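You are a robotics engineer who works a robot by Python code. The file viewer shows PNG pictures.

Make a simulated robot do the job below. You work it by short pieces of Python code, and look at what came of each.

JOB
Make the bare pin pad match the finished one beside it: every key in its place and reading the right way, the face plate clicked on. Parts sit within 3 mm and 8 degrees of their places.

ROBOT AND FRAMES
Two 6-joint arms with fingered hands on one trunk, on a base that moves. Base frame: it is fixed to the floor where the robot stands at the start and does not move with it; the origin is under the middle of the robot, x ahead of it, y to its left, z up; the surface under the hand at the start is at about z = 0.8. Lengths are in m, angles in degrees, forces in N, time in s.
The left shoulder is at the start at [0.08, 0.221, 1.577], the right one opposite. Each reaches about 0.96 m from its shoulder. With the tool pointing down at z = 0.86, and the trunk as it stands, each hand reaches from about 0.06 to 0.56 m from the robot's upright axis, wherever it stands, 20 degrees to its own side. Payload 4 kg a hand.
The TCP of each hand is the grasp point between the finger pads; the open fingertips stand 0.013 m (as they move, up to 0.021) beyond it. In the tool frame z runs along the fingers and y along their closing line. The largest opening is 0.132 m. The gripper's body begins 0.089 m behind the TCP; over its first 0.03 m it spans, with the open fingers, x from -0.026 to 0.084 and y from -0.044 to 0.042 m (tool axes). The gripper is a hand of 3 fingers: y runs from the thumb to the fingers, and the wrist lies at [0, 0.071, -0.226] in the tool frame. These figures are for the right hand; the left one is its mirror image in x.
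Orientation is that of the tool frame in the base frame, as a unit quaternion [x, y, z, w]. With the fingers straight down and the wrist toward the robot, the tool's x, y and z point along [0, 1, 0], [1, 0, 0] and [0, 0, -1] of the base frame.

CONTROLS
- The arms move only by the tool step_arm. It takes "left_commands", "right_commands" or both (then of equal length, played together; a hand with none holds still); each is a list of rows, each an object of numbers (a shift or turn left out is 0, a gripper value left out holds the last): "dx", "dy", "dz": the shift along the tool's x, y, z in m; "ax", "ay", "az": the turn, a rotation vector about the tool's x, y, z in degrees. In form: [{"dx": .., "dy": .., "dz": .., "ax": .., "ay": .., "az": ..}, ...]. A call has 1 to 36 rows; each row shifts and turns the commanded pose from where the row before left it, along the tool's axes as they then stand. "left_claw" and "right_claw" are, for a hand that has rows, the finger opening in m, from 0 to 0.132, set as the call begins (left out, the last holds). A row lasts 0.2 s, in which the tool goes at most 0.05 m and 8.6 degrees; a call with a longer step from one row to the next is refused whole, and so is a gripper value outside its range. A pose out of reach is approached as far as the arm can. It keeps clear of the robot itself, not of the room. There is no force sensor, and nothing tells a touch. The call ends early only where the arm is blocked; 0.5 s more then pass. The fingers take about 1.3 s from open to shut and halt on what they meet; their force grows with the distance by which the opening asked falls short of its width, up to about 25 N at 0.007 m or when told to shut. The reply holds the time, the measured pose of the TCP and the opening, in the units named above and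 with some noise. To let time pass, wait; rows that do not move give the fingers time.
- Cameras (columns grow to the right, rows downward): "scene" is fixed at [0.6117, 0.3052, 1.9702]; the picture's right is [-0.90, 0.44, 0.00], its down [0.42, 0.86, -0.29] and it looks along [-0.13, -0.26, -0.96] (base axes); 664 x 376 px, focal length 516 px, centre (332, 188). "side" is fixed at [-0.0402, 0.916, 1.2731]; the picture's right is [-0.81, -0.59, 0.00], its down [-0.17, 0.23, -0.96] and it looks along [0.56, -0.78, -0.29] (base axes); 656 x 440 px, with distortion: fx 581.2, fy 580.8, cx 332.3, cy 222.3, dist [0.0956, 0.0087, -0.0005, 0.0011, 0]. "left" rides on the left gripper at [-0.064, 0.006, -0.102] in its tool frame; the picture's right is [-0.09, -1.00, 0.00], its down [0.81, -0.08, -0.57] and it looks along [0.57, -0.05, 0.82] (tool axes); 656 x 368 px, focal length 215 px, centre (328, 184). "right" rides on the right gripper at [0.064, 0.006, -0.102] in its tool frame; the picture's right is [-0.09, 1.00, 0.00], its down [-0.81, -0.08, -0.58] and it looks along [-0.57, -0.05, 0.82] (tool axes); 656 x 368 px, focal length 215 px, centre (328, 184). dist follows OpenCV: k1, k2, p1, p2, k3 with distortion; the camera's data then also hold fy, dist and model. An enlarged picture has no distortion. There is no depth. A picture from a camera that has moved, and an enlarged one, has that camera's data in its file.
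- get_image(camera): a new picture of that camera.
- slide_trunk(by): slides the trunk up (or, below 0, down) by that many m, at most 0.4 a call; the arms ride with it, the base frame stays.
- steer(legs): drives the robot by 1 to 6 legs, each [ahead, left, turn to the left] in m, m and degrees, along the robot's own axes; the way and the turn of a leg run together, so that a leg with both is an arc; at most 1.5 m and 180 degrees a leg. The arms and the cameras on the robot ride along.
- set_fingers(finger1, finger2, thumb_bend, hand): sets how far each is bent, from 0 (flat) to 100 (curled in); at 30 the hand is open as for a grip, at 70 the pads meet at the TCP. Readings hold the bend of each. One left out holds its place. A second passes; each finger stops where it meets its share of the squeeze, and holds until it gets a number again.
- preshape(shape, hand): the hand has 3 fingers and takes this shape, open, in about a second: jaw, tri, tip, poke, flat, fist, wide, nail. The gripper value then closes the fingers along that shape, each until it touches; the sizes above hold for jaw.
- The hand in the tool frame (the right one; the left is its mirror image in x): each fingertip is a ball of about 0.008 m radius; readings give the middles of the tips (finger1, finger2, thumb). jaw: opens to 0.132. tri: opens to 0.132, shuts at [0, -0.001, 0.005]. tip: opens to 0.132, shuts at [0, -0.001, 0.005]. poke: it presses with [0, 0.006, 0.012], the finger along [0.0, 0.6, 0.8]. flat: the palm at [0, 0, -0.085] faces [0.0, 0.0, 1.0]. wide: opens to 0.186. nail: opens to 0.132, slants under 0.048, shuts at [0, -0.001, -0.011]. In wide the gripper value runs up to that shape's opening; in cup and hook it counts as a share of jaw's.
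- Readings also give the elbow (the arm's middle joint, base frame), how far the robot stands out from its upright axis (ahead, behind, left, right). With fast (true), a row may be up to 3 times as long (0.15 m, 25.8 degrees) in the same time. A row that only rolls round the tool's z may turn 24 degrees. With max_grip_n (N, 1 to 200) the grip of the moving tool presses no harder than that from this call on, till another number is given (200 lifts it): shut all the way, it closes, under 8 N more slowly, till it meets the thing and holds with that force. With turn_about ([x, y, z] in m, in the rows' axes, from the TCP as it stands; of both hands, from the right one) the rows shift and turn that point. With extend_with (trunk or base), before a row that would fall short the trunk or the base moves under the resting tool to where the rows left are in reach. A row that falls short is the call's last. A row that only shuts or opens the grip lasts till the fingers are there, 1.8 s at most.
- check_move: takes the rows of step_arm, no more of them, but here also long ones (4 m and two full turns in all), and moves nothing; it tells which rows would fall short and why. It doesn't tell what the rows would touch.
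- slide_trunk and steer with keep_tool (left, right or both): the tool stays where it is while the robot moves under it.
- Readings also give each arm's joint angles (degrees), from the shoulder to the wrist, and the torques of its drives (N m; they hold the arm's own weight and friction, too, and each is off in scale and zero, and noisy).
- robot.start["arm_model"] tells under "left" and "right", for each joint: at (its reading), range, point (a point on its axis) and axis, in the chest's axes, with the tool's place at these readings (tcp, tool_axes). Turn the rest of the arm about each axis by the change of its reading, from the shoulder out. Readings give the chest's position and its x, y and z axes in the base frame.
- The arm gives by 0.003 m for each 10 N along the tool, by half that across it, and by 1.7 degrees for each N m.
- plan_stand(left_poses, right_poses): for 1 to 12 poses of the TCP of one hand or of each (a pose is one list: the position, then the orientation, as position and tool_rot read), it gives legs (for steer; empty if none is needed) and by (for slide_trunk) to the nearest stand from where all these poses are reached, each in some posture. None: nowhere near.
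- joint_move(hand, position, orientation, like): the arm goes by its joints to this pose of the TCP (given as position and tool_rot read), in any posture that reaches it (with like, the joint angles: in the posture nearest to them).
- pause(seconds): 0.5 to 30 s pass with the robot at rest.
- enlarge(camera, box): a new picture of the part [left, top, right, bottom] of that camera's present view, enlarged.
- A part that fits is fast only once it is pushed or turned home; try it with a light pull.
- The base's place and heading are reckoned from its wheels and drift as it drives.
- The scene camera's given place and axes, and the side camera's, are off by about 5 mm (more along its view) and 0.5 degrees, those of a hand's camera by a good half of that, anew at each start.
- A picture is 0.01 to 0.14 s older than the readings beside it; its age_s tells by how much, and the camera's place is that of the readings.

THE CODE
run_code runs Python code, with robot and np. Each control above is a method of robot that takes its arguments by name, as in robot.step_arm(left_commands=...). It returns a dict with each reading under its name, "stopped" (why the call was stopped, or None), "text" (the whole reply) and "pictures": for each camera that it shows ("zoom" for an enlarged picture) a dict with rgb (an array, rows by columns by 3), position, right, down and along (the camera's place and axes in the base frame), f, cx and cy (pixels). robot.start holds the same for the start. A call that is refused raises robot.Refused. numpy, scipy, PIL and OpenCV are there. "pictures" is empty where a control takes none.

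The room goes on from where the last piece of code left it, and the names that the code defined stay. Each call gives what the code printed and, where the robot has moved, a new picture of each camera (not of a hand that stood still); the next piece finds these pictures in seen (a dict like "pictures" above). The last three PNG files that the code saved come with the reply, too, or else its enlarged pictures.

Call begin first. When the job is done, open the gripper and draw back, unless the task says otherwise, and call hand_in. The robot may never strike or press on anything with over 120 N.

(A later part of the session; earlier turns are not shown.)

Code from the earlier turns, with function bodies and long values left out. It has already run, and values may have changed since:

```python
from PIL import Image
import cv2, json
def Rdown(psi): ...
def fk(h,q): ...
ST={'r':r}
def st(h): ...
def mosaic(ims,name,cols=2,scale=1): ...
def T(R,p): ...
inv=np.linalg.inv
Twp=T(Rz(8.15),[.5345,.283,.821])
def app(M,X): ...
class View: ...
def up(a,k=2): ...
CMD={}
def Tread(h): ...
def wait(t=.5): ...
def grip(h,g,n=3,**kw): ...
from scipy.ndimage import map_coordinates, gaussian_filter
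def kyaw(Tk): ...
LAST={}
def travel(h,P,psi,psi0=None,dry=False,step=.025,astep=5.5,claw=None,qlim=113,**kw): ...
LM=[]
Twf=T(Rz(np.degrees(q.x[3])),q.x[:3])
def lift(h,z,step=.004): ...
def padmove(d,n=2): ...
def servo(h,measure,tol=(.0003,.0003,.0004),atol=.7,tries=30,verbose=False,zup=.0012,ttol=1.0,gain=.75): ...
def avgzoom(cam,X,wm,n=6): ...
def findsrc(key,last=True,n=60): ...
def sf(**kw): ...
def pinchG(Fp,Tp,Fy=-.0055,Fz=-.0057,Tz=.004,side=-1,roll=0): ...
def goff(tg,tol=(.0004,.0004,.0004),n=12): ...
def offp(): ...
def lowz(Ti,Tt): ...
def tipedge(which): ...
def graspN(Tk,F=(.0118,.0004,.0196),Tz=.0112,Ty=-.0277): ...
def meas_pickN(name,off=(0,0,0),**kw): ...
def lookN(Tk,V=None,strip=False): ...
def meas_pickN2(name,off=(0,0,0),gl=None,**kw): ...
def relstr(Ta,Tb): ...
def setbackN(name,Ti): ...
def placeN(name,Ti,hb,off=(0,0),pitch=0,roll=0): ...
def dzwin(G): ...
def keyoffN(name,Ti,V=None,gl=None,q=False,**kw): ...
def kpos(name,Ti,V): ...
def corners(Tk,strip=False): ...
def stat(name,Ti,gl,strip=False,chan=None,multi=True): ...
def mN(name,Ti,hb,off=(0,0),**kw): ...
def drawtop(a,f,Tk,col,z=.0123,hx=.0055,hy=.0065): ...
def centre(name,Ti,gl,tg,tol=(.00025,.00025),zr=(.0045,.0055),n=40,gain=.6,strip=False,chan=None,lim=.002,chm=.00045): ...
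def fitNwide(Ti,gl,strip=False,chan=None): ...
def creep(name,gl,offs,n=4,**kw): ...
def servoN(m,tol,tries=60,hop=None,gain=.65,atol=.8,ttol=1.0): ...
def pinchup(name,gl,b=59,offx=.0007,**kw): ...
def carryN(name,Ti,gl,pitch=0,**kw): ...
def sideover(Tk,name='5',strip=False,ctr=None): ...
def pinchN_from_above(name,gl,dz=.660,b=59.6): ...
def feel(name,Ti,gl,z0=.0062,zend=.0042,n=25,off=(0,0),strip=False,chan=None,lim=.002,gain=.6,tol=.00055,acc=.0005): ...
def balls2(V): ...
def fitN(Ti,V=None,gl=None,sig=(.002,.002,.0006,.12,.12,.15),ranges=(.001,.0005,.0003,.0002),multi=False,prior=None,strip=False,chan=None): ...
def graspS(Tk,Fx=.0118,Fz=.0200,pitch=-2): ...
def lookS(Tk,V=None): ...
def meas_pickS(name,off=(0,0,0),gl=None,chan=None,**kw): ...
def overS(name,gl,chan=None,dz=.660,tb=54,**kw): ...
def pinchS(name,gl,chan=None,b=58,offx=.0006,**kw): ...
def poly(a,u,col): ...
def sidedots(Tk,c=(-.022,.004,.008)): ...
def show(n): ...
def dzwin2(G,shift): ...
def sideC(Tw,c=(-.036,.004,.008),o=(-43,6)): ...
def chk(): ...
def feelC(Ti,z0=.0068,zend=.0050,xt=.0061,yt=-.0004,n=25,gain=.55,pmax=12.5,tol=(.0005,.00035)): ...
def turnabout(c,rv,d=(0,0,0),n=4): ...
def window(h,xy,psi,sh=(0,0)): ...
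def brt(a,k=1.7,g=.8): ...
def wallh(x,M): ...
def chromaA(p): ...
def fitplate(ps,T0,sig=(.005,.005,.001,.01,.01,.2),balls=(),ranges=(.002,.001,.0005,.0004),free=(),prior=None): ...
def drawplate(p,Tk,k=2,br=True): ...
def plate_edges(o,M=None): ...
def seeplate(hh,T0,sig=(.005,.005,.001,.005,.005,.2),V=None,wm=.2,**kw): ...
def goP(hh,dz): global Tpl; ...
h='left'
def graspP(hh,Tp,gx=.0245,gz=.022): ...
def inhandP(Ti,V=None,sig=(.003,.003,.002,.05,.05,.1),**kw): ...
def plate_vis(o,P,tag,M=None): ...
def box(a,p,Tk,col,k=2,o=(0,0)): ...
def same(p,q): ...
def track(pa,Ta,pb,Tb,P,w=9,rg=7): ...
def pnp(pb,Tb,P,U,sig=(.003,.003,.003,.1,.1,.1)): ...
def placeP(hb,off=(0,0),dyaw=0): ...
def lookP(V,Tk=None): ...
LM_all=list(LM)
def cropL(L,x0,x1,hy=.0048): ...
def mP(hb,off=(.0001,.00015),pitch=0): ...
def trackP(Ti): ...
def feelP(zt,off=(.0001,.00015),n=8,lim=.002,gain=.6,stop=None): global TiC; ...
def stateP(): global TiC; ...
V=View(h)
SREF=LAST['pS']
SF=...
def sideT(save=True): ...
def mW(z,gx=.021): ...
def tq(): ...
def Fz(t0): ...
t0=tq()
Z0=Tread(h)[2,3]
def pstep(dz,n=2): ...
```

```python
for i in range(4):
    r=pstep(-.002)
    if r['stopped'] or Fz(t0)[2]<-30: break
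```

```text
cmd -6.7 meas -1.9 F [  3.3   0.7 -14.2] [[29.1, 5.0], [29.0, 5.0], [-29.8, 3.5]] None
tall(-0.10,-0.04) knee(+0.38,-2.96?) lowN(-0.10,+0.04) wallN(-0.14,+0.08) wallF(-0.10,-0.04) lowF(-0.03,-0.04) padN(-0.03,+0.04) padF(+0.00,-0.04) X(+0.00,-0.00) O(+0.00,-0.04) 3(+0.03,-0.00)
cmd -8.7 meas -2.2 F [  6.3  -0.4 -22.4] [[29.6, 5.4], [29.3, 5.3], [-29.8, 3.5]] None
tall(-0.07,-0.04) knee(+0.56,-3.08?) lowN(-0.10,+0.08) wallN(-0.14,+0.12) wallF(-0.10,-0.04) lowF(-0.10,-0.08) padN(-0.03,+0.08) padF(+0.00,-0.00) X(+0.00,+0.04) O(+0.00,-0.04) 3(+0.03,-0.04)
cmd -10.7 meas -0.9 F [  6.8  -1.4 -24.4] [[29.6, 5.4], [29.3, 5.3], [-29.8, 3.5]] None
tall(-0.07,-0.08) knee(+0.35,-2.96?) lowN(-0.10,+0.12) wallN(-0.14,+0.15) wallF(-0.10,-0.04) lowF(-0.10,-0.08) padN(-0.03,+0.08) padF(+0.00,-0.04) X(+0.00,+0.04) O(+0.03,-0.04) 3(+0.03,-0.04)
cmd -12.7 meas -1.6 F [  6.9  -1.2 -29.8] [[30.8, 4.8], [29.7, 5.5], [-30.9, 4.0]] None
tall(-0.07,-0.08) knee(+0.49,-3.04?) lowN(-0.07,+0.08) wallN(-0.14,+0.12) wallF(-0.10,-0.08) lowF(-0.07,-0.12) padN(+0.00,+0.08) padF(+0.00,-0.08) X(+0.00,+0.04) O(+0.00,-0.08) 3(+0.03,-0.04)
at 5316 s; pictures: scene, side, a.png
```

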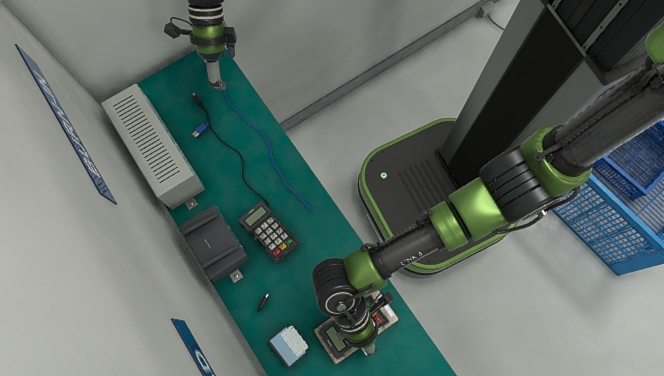

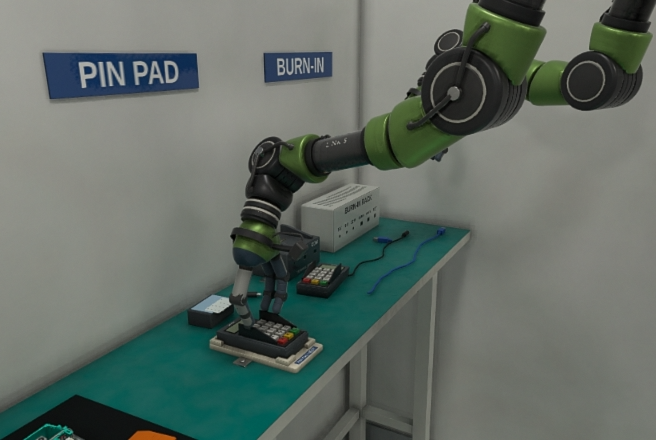

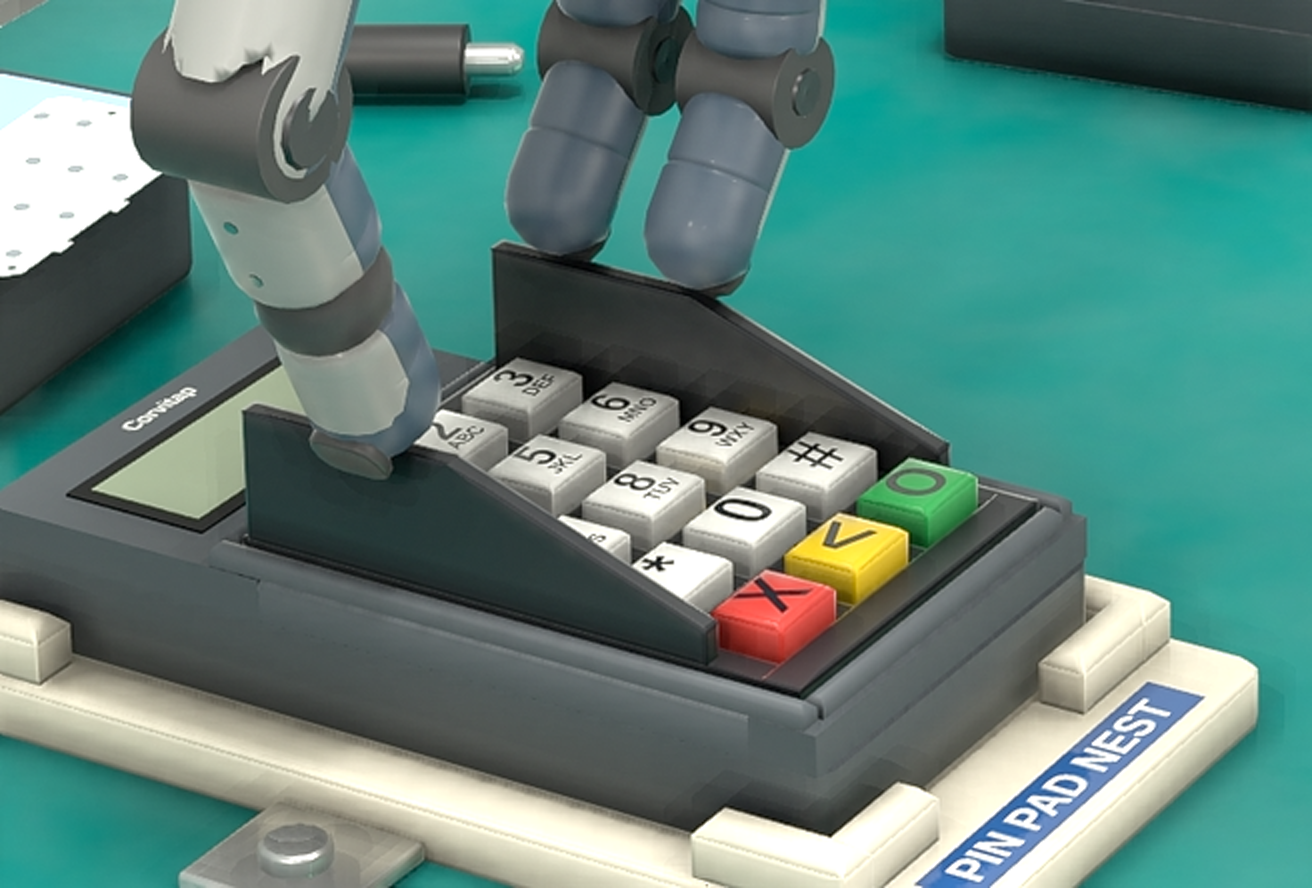

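```python
padmove([0,0,.012],6); padmove([0,0,.005],3); CMD[h]=Tread(h); sideT(); grip(h,.072,5); wait()
print(servo(h,mW(.050,gx=.022),tol=(.0006,.0006,.001),atol=.5,ttol=.7,tries=8)); CMD[h]=Tread(h); padmove([0,0,-.012],4)
print(servo(h,mW(.0315,gx=.022),tol=(.0005,.0004,.0006),atol=.5,ttol=.7,tries=10)); sideT()
grip(h,.064,3,max_grip_n=3); grip(h,.05,10,max_grip_n=3); wait(); st(h); print(ST['r']['left_fingertips']); sideT()
CMD[h]=Tread(h); t0=tq(); Z0=Tread(h)[2,3]
pstep(.001); pstep(.001)
```

```text
tall(+0.14,-0.04) knee(+0.35,-0.04?) lowN(+0.17,-0.08) wallN(+0.10,-0.08) wallF(+0.14,-0.12) lowF(+0.21,-0.12) padN(+0.21,-0.08) padF(+0.24,-0.08) X(+0.21,-0.12) O(+0.28,-0.12) 3(+0.14,-0.12)
True
True
tall(+0.14,-0.04) knee(+0.90,-0.38?) lowN(+0.17,-0.08) wallN(+0.10,-0.08) wallF(+0.14,-0.12) lowF(+0.21,-0.12) padN(+0.24,-0.08) padF(+0.24,-0.08) X(+0.21,-0.12) O(+0.28,-0.12) 3(+0.14,-0.12)
left [0.5569 0.2858 0.8517] yaw -81.98 z [-0.006  -0.0004 -1.    ] gap 0.0571 q [-0.7, 13.9, 0.0, 57.7, -40.0, -81.6, -71.7] chest [0.0487, -0.0004, 1.5765] t 5334.2
[[-0.0126, 0.0373, 0.0054], [0.0117, 0.0379, 0.0048], [0.0001, -0.0371, 0.0037]]
tall(+0.14,-0.04) knee(+1.28,-0.38?) lowN(+0.21,-0.08) wallN(+0.14,-0.04) wallF(+0.17,-0.12) lowF(+0.24,-0.12) padN(+0.28,-0.08) padF(+0.24,-0.08) X(+0.24,-0.12) O(+0.31,-0.12) 3(+0.17,-0.12)
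cmd 1.0 meas 1.6 F [-0.7  0.4  1.9] [[37.3, 5.4], [37.0, 6.3], [-37.1, 3.7]] None
tall(+0.21,-0.08) knee(+1.08,-0.62?) lowN(+0.28,-0.58) wallN(+0.21,-0.50) wallF(+0.28,-0.50) lowF(+0.31,-0.58) padN(+0.31,-0.62) padF(+0.31,-0.54) X(+0.28,-0.54) O(+0.38,-0.54) 3(+0.17,-0.23)
cmd 2.0 meas 0.8 F [0.  0.9 2.1] [[37.3, 5.4], [37.0, 6.3], [-37.1, 3.7]] None
tall(+0.10,+0.35) knee(+0.90,-0.27?) lowN(+0.10,-0.58) wallN(+0.07,-0.46) wallF(+0.14,-0.35) lowF(+0.14,-0.38) padN(+0.14,-0.65) padF(+0.24,-0.38) X(+0.17,-0.50) O(+0.31,-0.38) 3(+0.07,+0.19)
at 5337 s; pictures: scene, left, side, a.png
```

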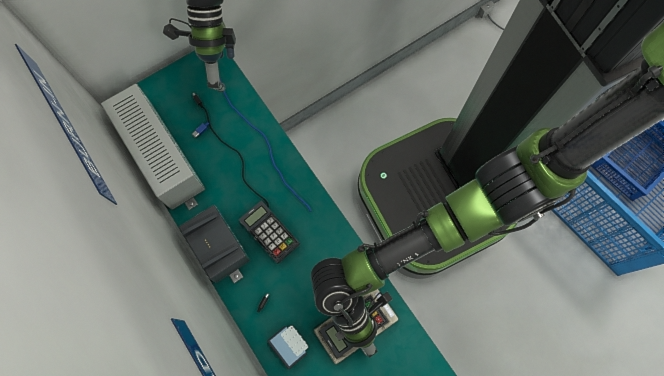

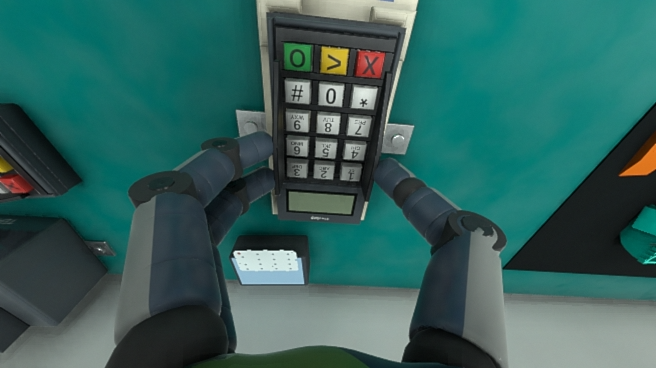

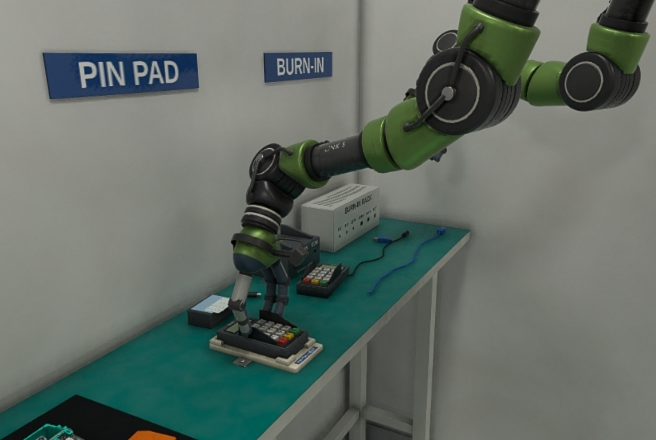

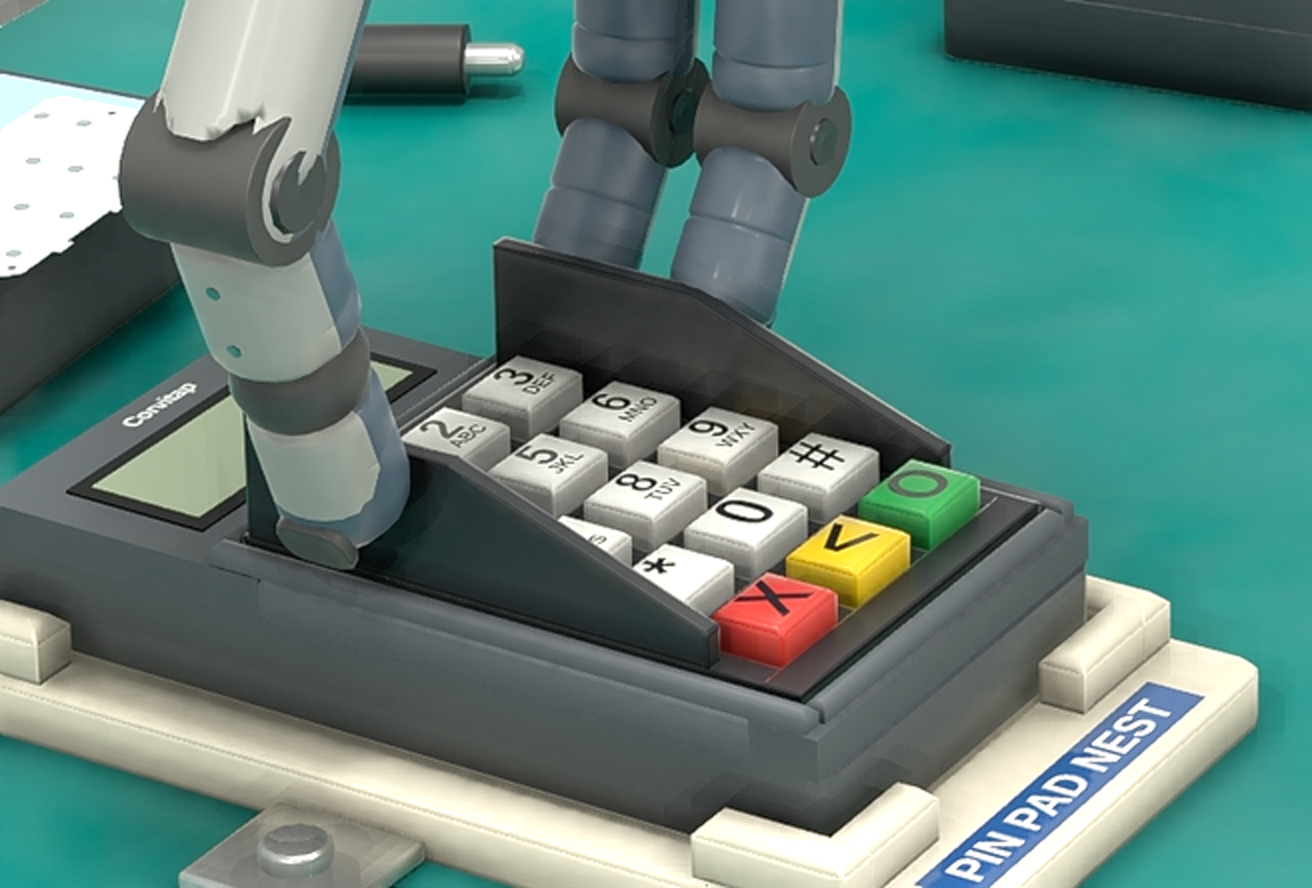

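```python
SF['disp']=(207,528); SF['dispL']=(70,495); del SF['knee']
pstep(.0015); Image.open('a.png').save('b.png')
pstep(-.002); pstep(-.0013); grip(h,.06,5); grip(h,.075,4,max_grip_n=200); wait(); sideT(); st(h)
```

```text
cmd 3.5 meas 2.6 F [-0.1  0.9  2.4] [[37.3, 5.4], [37.0, 6.3], [-37.1, 3.7]] None
tall(-0.31,+1.38) lowN(-0.31,+0.23) wallN(-0.35,+0.38) wallF(-0.28,+0.69) lowF(-0.24,+0.58) padN(-0.28,+0.19) padF(-0.21,+0.62) X(-0.24,+0.38) O(-0.07,+0.58) 3(-0.35,+1.19) disp(-0.31,+1.23) dispL(-0.42,+1.42)
cmd 1.5 meas 1.0 F [-0.2  1.5  1.3] [[37.3, 5.4], [37.0, 6.3], [-37.1, 3.7]] None
tall(-0.35,-0.31) lowN(-0.31,-0.50) wallN(-0.35,-0.50) wallF(-0.31,-0.42) lowF(-0.24,-0.42) padN(-0.24,-0.50) padF(-0.17,-0.42) X(-0.24,-0.46) O(-0.10,-0.42) 3(-0.28,-0.38) disp(-0.24,-0.42) dispL(-0.28,-0.42)
cmd 0.2 meas 0.6 F [-0.3  1.2 -0.2] [[37.3, 5.4], [37.0, 6.3], [-37.1, 3.7]] None
tall(-0.31,-0.38) lowN(-0.31,-0.50) wallN(-0.35,-0.50) wallF(-0.31,-0.46) lowF(-0.21,-0.46) padN(-0.24,-0.50) padF(-0.17,-0.50) X(-0.24,-0.46) O(-0.07,-0.46) 3(-0.28,-0.46) disp(-0.24,-0.42) dispL(-0.24,-0.42)
tall(-0.31,-0.38) lowN(-0.31,-0.50) wallN(-0.35,-0.50) wallF(-0.28,-0.46) lowF(-0.21,-0.50) padN(-0.24,-0.50) padF(-0.17,-0.46) X(-0.24,-0.46) O(-0.10,-0.46) 3(-0.28,-0.46) disp(-0.38,-0.50) dispL(-0.24,-0.42)
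left [0.557  0.2863 0.8522] yaw -81.98 z [-0.006  -0.0004 -1.    ] gap 0.0757 q [-0.5, 13.9, 0.0, 57.7, -40.0, -81.5, -71.9] chest [0.0487, -0.0005, 1.5765] t 5343.2
at 5343 s; pictures: scene, left, side, b.png, a.png
```

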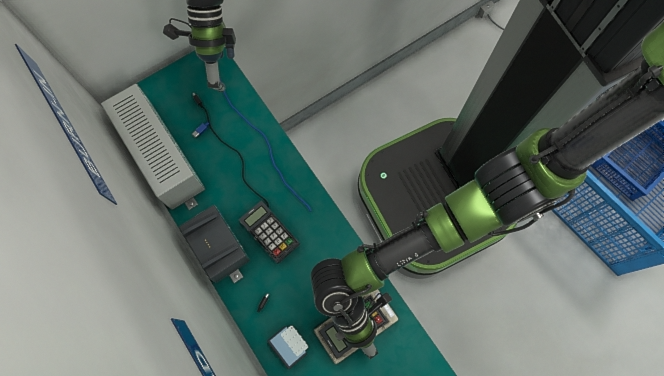

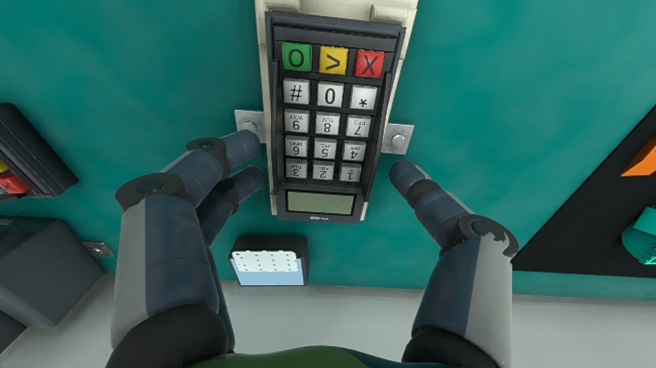

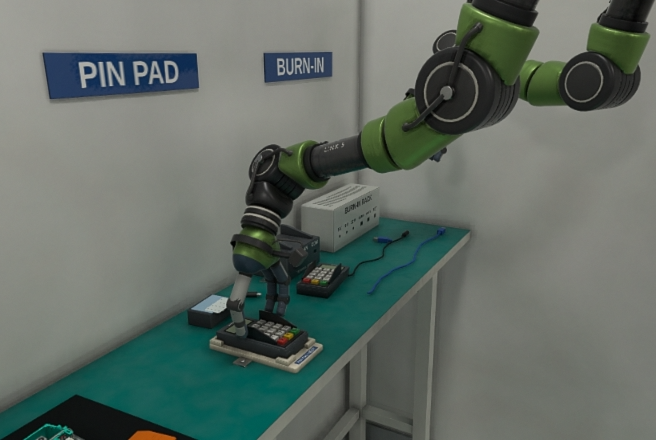

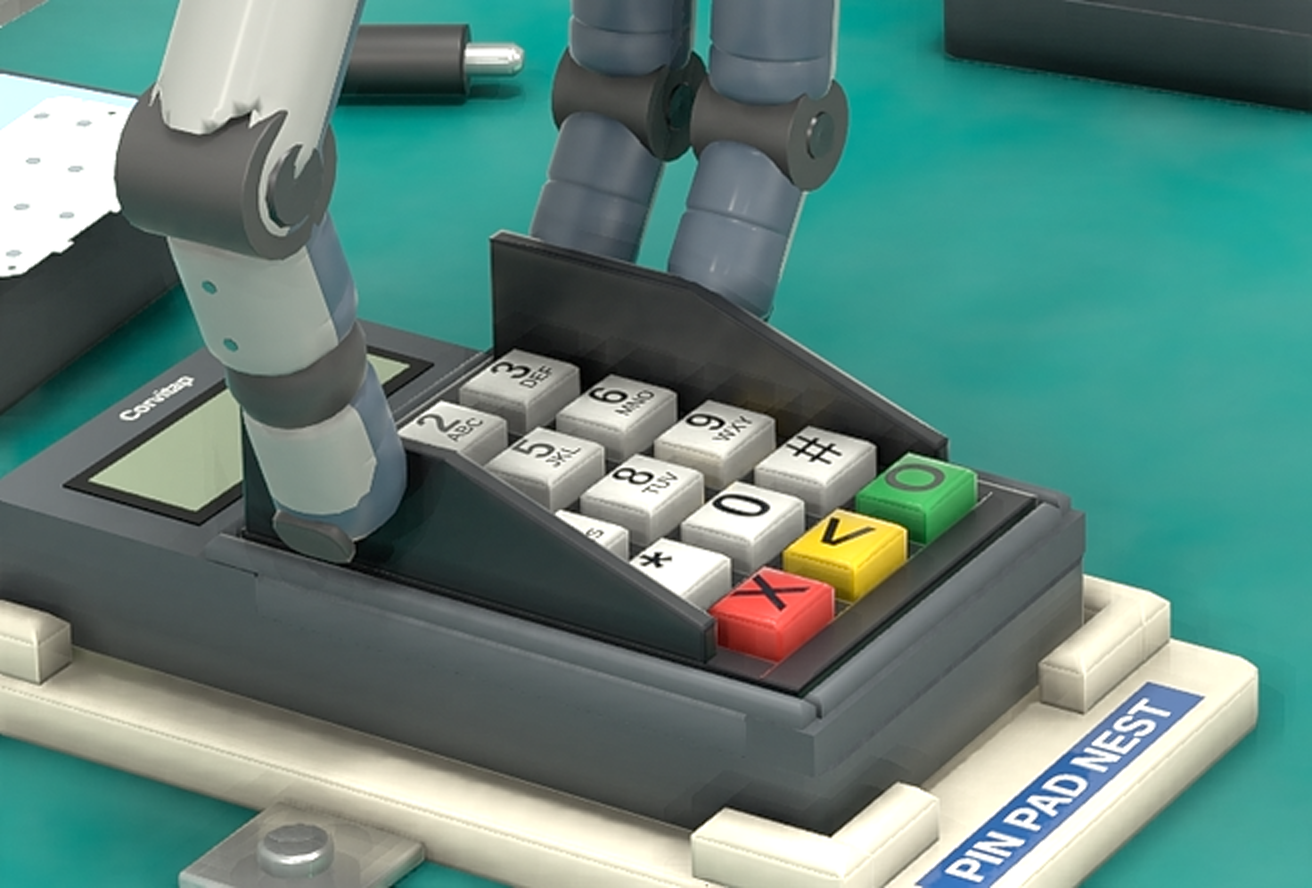

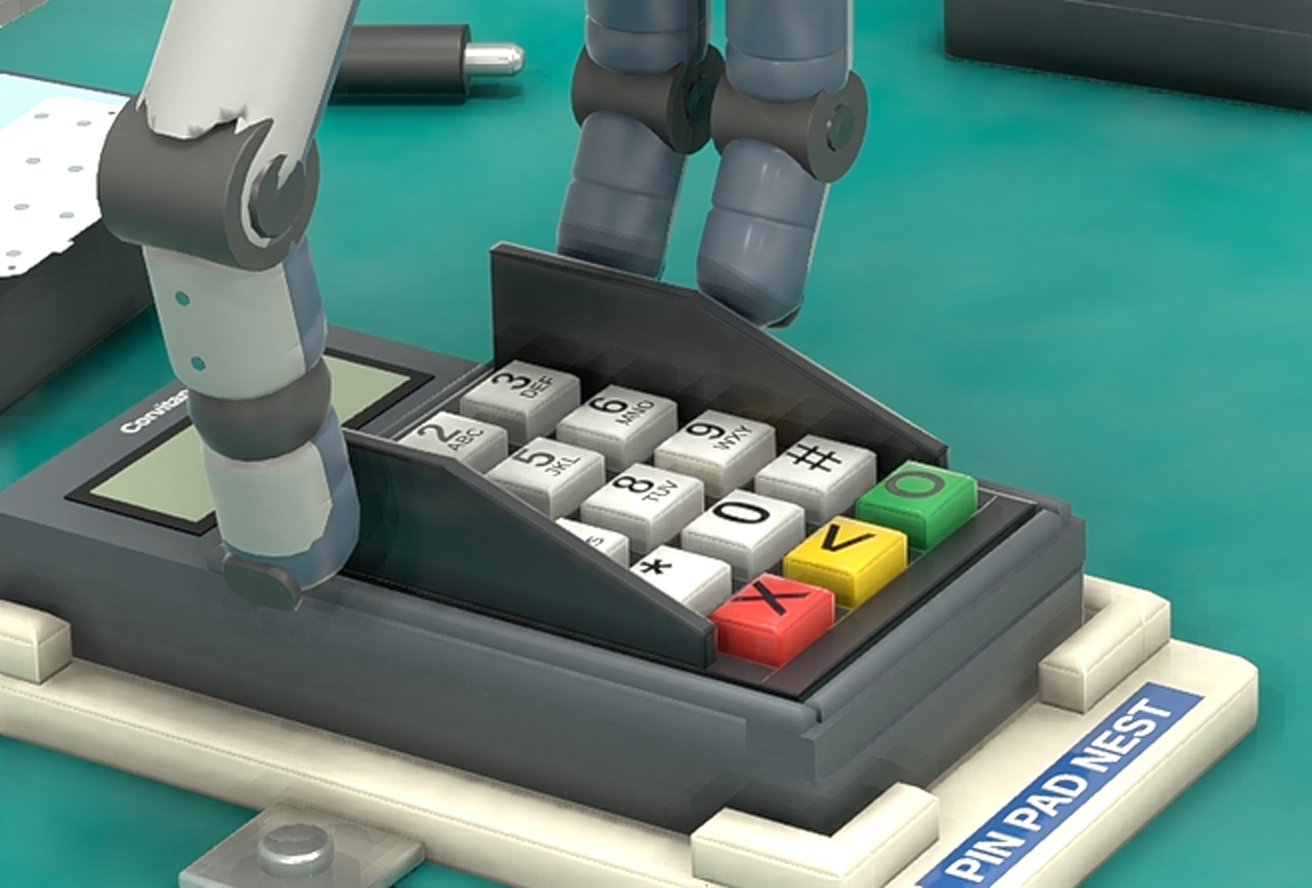

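```python
CMD[h]=Tread(h); lift(h,.885,step=.005); grip(h,.11,4); wait()
def viewrel(F,rel,dpsi,name):
    ps=(kyaw(F)+dpsi+180)%360-180; P=app(F,rel); travel(h,P,ps); wait(); V=View(h,False); p=V.z(app(F,[0,0,.012]),.2); st(h); return p
LM[:]=LM_all
CMD[h]=Tread(h); lift(h,.90,step=.005)
pN=viewrel(Twp,[-.03,0,.079],-80,'n'); CMD[h]=Tread(h); lift(h,.915,step=.005)
print(window(h,app(Twf,[-.03,0,0])[:2],kyaw(Twf)-80),app(Twf,[-.03,0,.079]))
travel(h,np.r_[app(Twf,[-.03,0,0])[:2],.915],kyaw(Twf)-80); pF=viewrel(Twf,[-.03,0,.079],-80,'f')
Image.fromarray(up(brt(pN['rgb'],1.4),2)).save('a.png'); Image.fromarray(up(brt(pF['rgb'],1.4),2)).save('b.png')
```

```text
left [0.5062 0.2786 0.8986] yaw -72.17 z [ 0.0017  0.0023 -1.    ] gap 0.1113 q [-1.4, 4.1, 0.0, 78.7, -37.9, -96.4, -70.4] chest [0.0487, -0.001, 1.5776] t 5349.8
(0.45, 0.76) [0.6166 0.0593 0.8918]
left [0.616  0.0574 0.892 ] yaw -153.50 z [-0.0013  0.0055 -1.    ] gap 0.1113 q [-24.5, 16.2, 0.0, 61.7, -37.1, -56.2, -114.0] chest [0.05, -0.0005, 1.5773] t 5355.9
at 5356 s; pictures: scene, left, side, a.png, b.png
```

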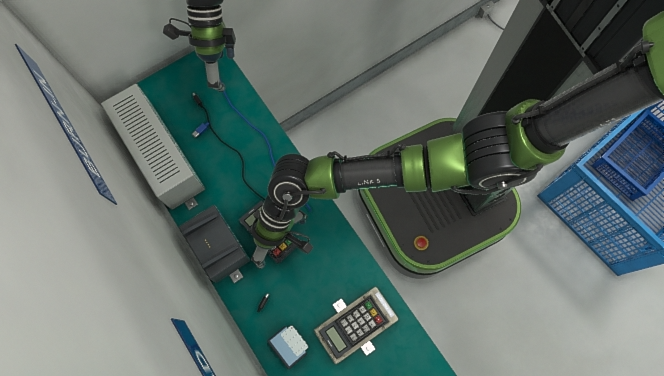

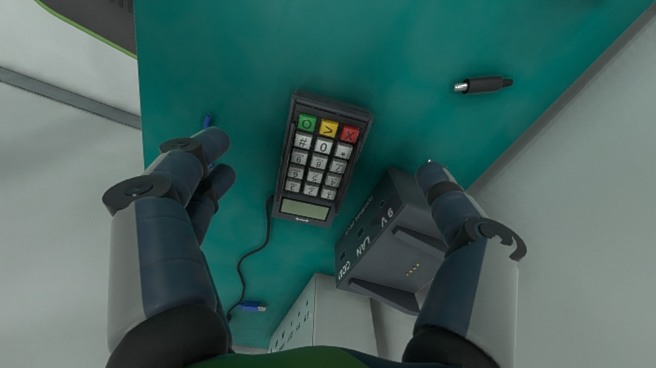

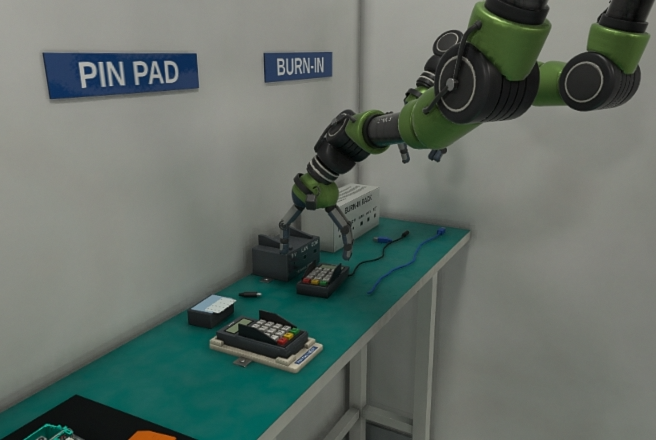

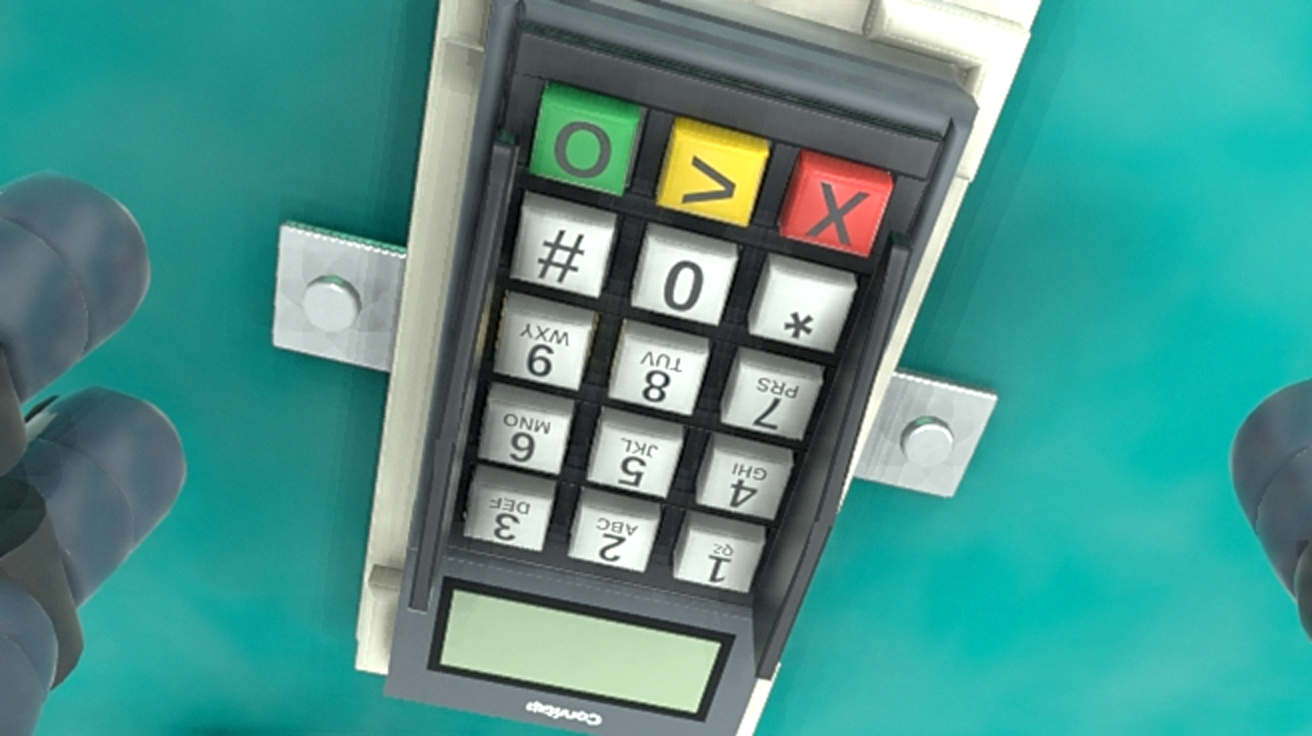

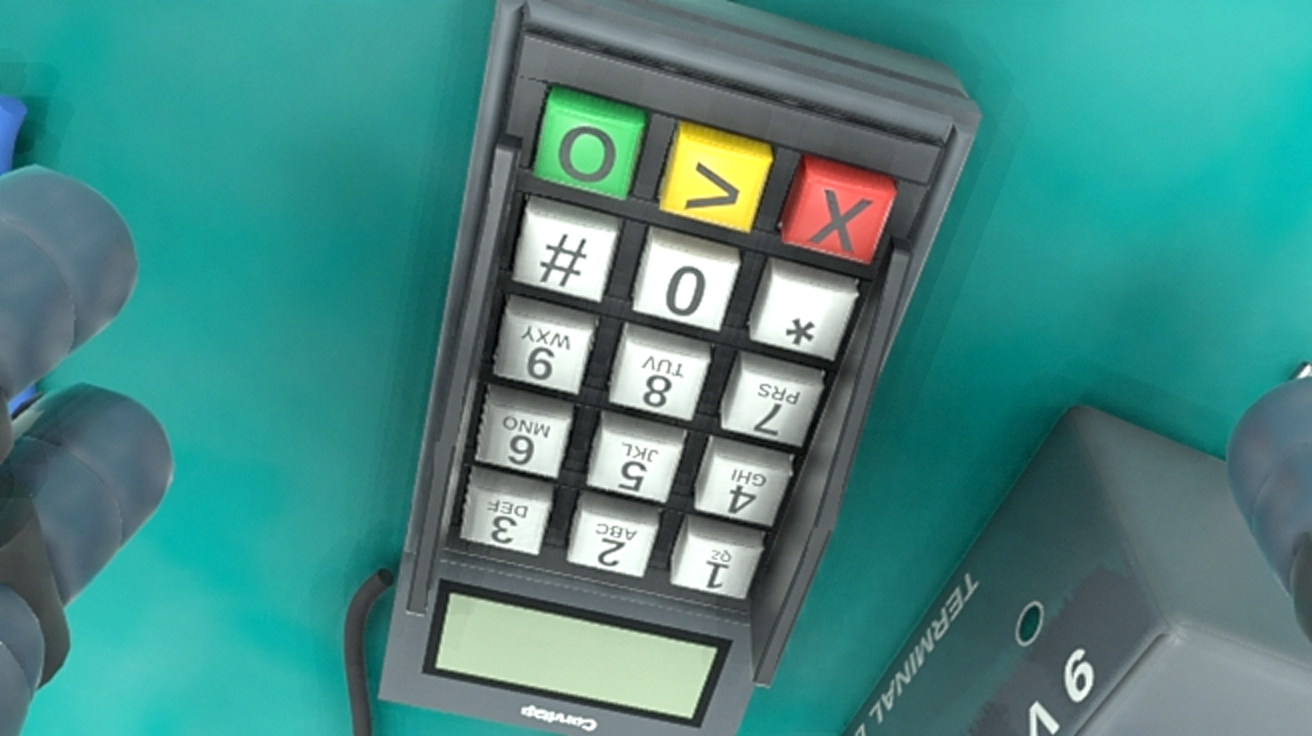

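```python
CMD[h]=Tread(h); lift(h,.97,step=.015); travel(h,[.48,.36,1.06],-130,claw=.12); wait()
CMD['right']=Tread('right'); travel('right',[.48,-.25,1.06],-120,claw=.12); wait(2); st('left'); st('right')
pS=avgzoom('side',[.58,.16,.82],.32,4); Image.fromarray(up(brt(pS['rgb'],1.4),2)).save('a.png')
pc=avgzoom('scene',[.58,.16,.82],.5,4); Image.fromarray(up(brt(pc['rgb'],1.2),2)).save('b.png'); sideT(False)
s0=robot.start['pictures']['scene']['rgb']; s1=robot.get_image(camera='scene')['pictures']['scene']['rgb']; mosaic([s0,s1],'m.png')
```

```text
left [0.4794 0.3633 1.0566] yaw -130.39 z [-0.0009 -0.0082 -1.    ] gap 0.122 q [16.3, -7.9, 0.0, 118.2, -21.1, -76.5, -147.8] chest [0.0477, -0.0011, 1.5775] t 5365.3
right [ 0.4776 -0.2476  1.0603] yaw -120.02 z [ 0.0009 -0.0044 -1.    ] gap 0.1204 q [15.7, -6.4, 0.0, 117.4, 38.7, -97.2, 114.1] chest [0.0477, -0.0011, 1.5775] t 5365.3
tall(-0.31,-0.38) lowN(-0.31,-0.46) wallN(-0.38,-0.54) wallF(-0.24,-0.46) lowF(-0.21,-0.50) padN(-0.24,-0.54) padF(-0.21,-0.42) X(-0.21,-0.46) O(-0.10,-0.46) 3(-0.28,-0.46) disp(-0.24,-0.42) dispL(-0.24,-0.42)
at 5365 s; pictures: scene, right, left, side, a.png, b.png, m.png
```

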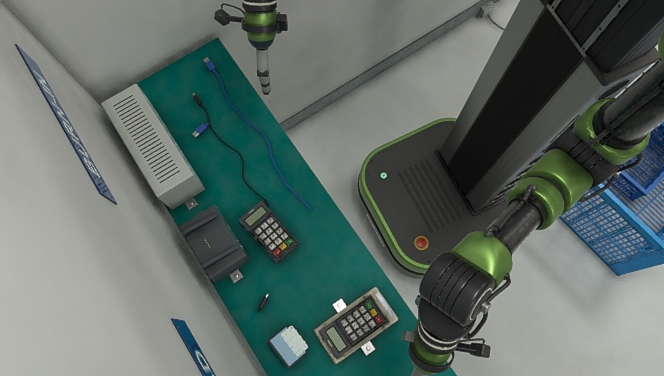

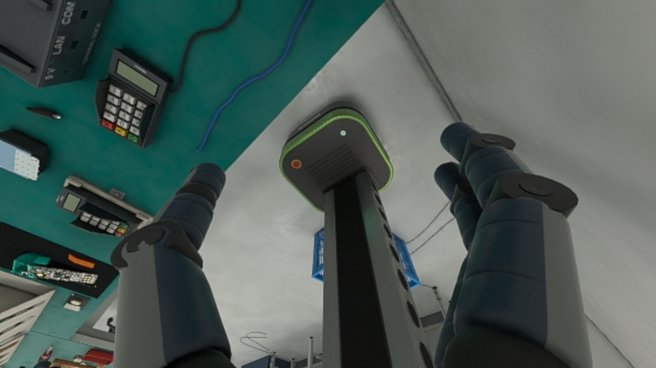

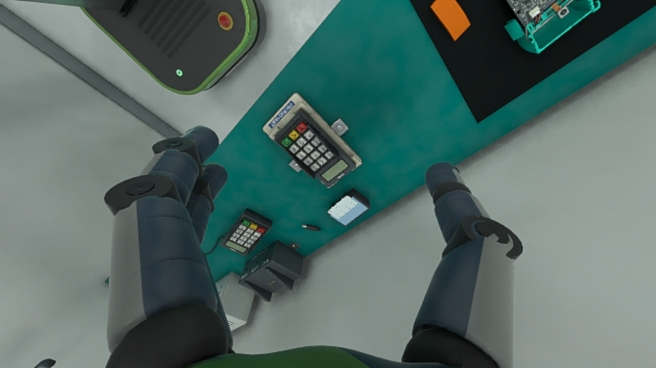

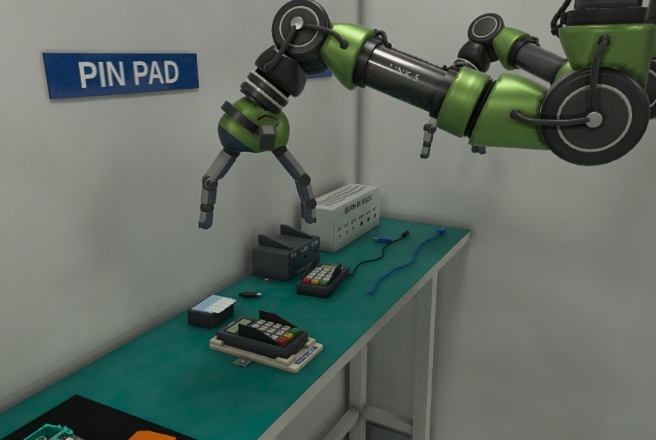

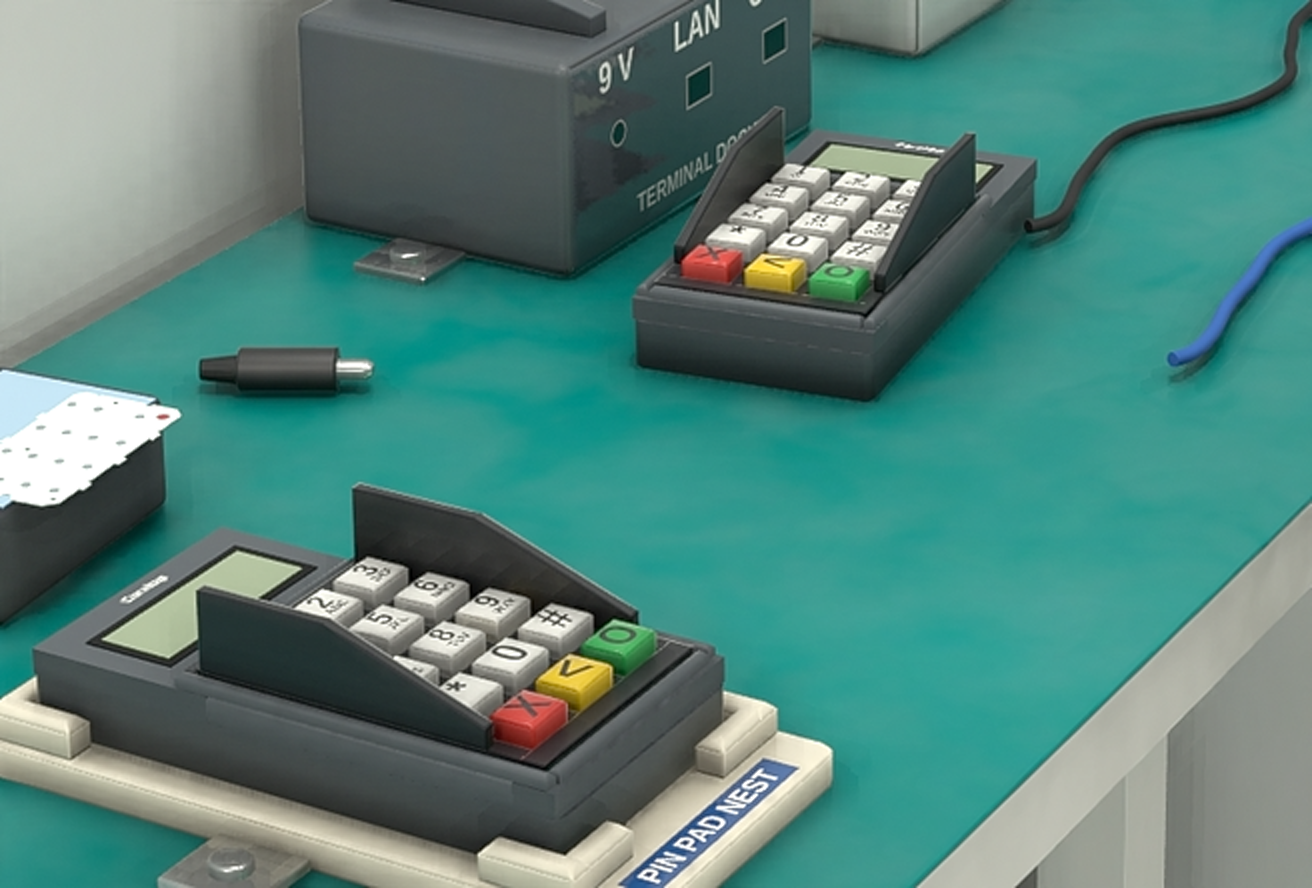

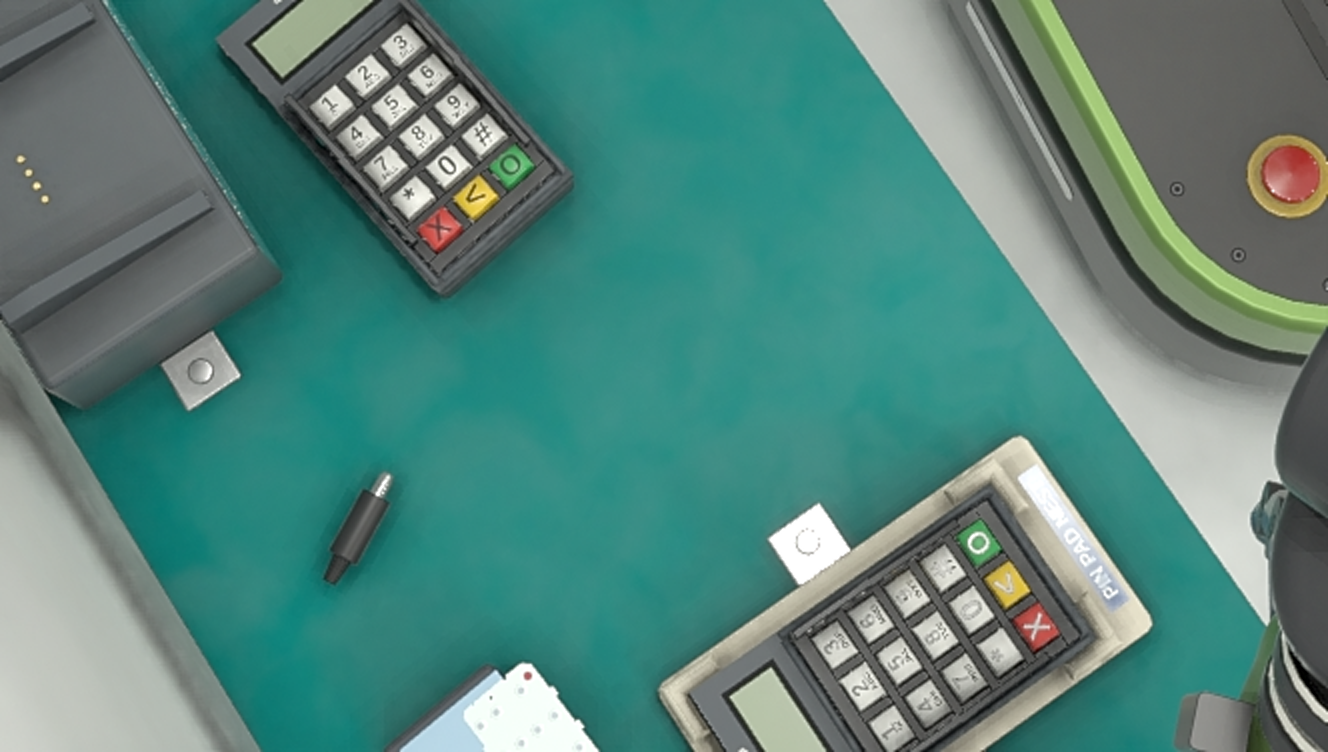

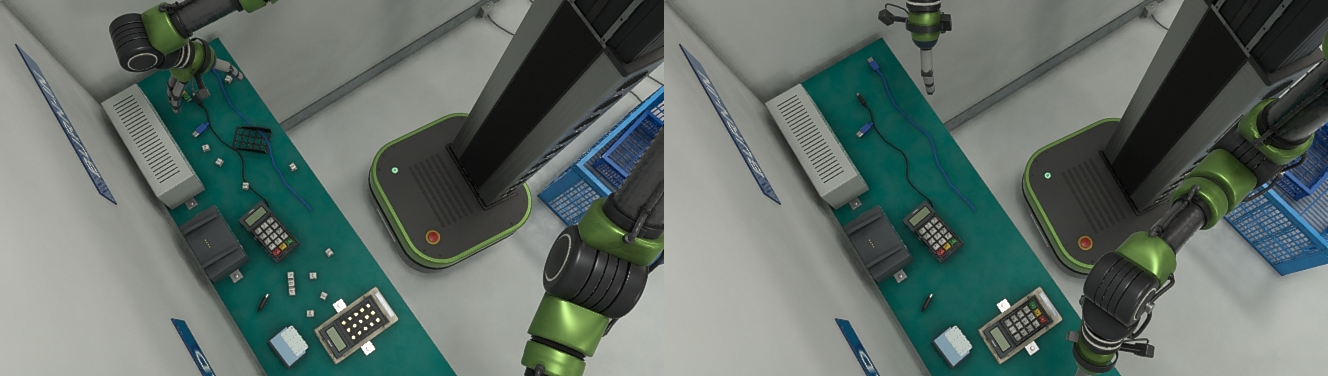

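Request:
hand_in()

```text
Handed in.
```

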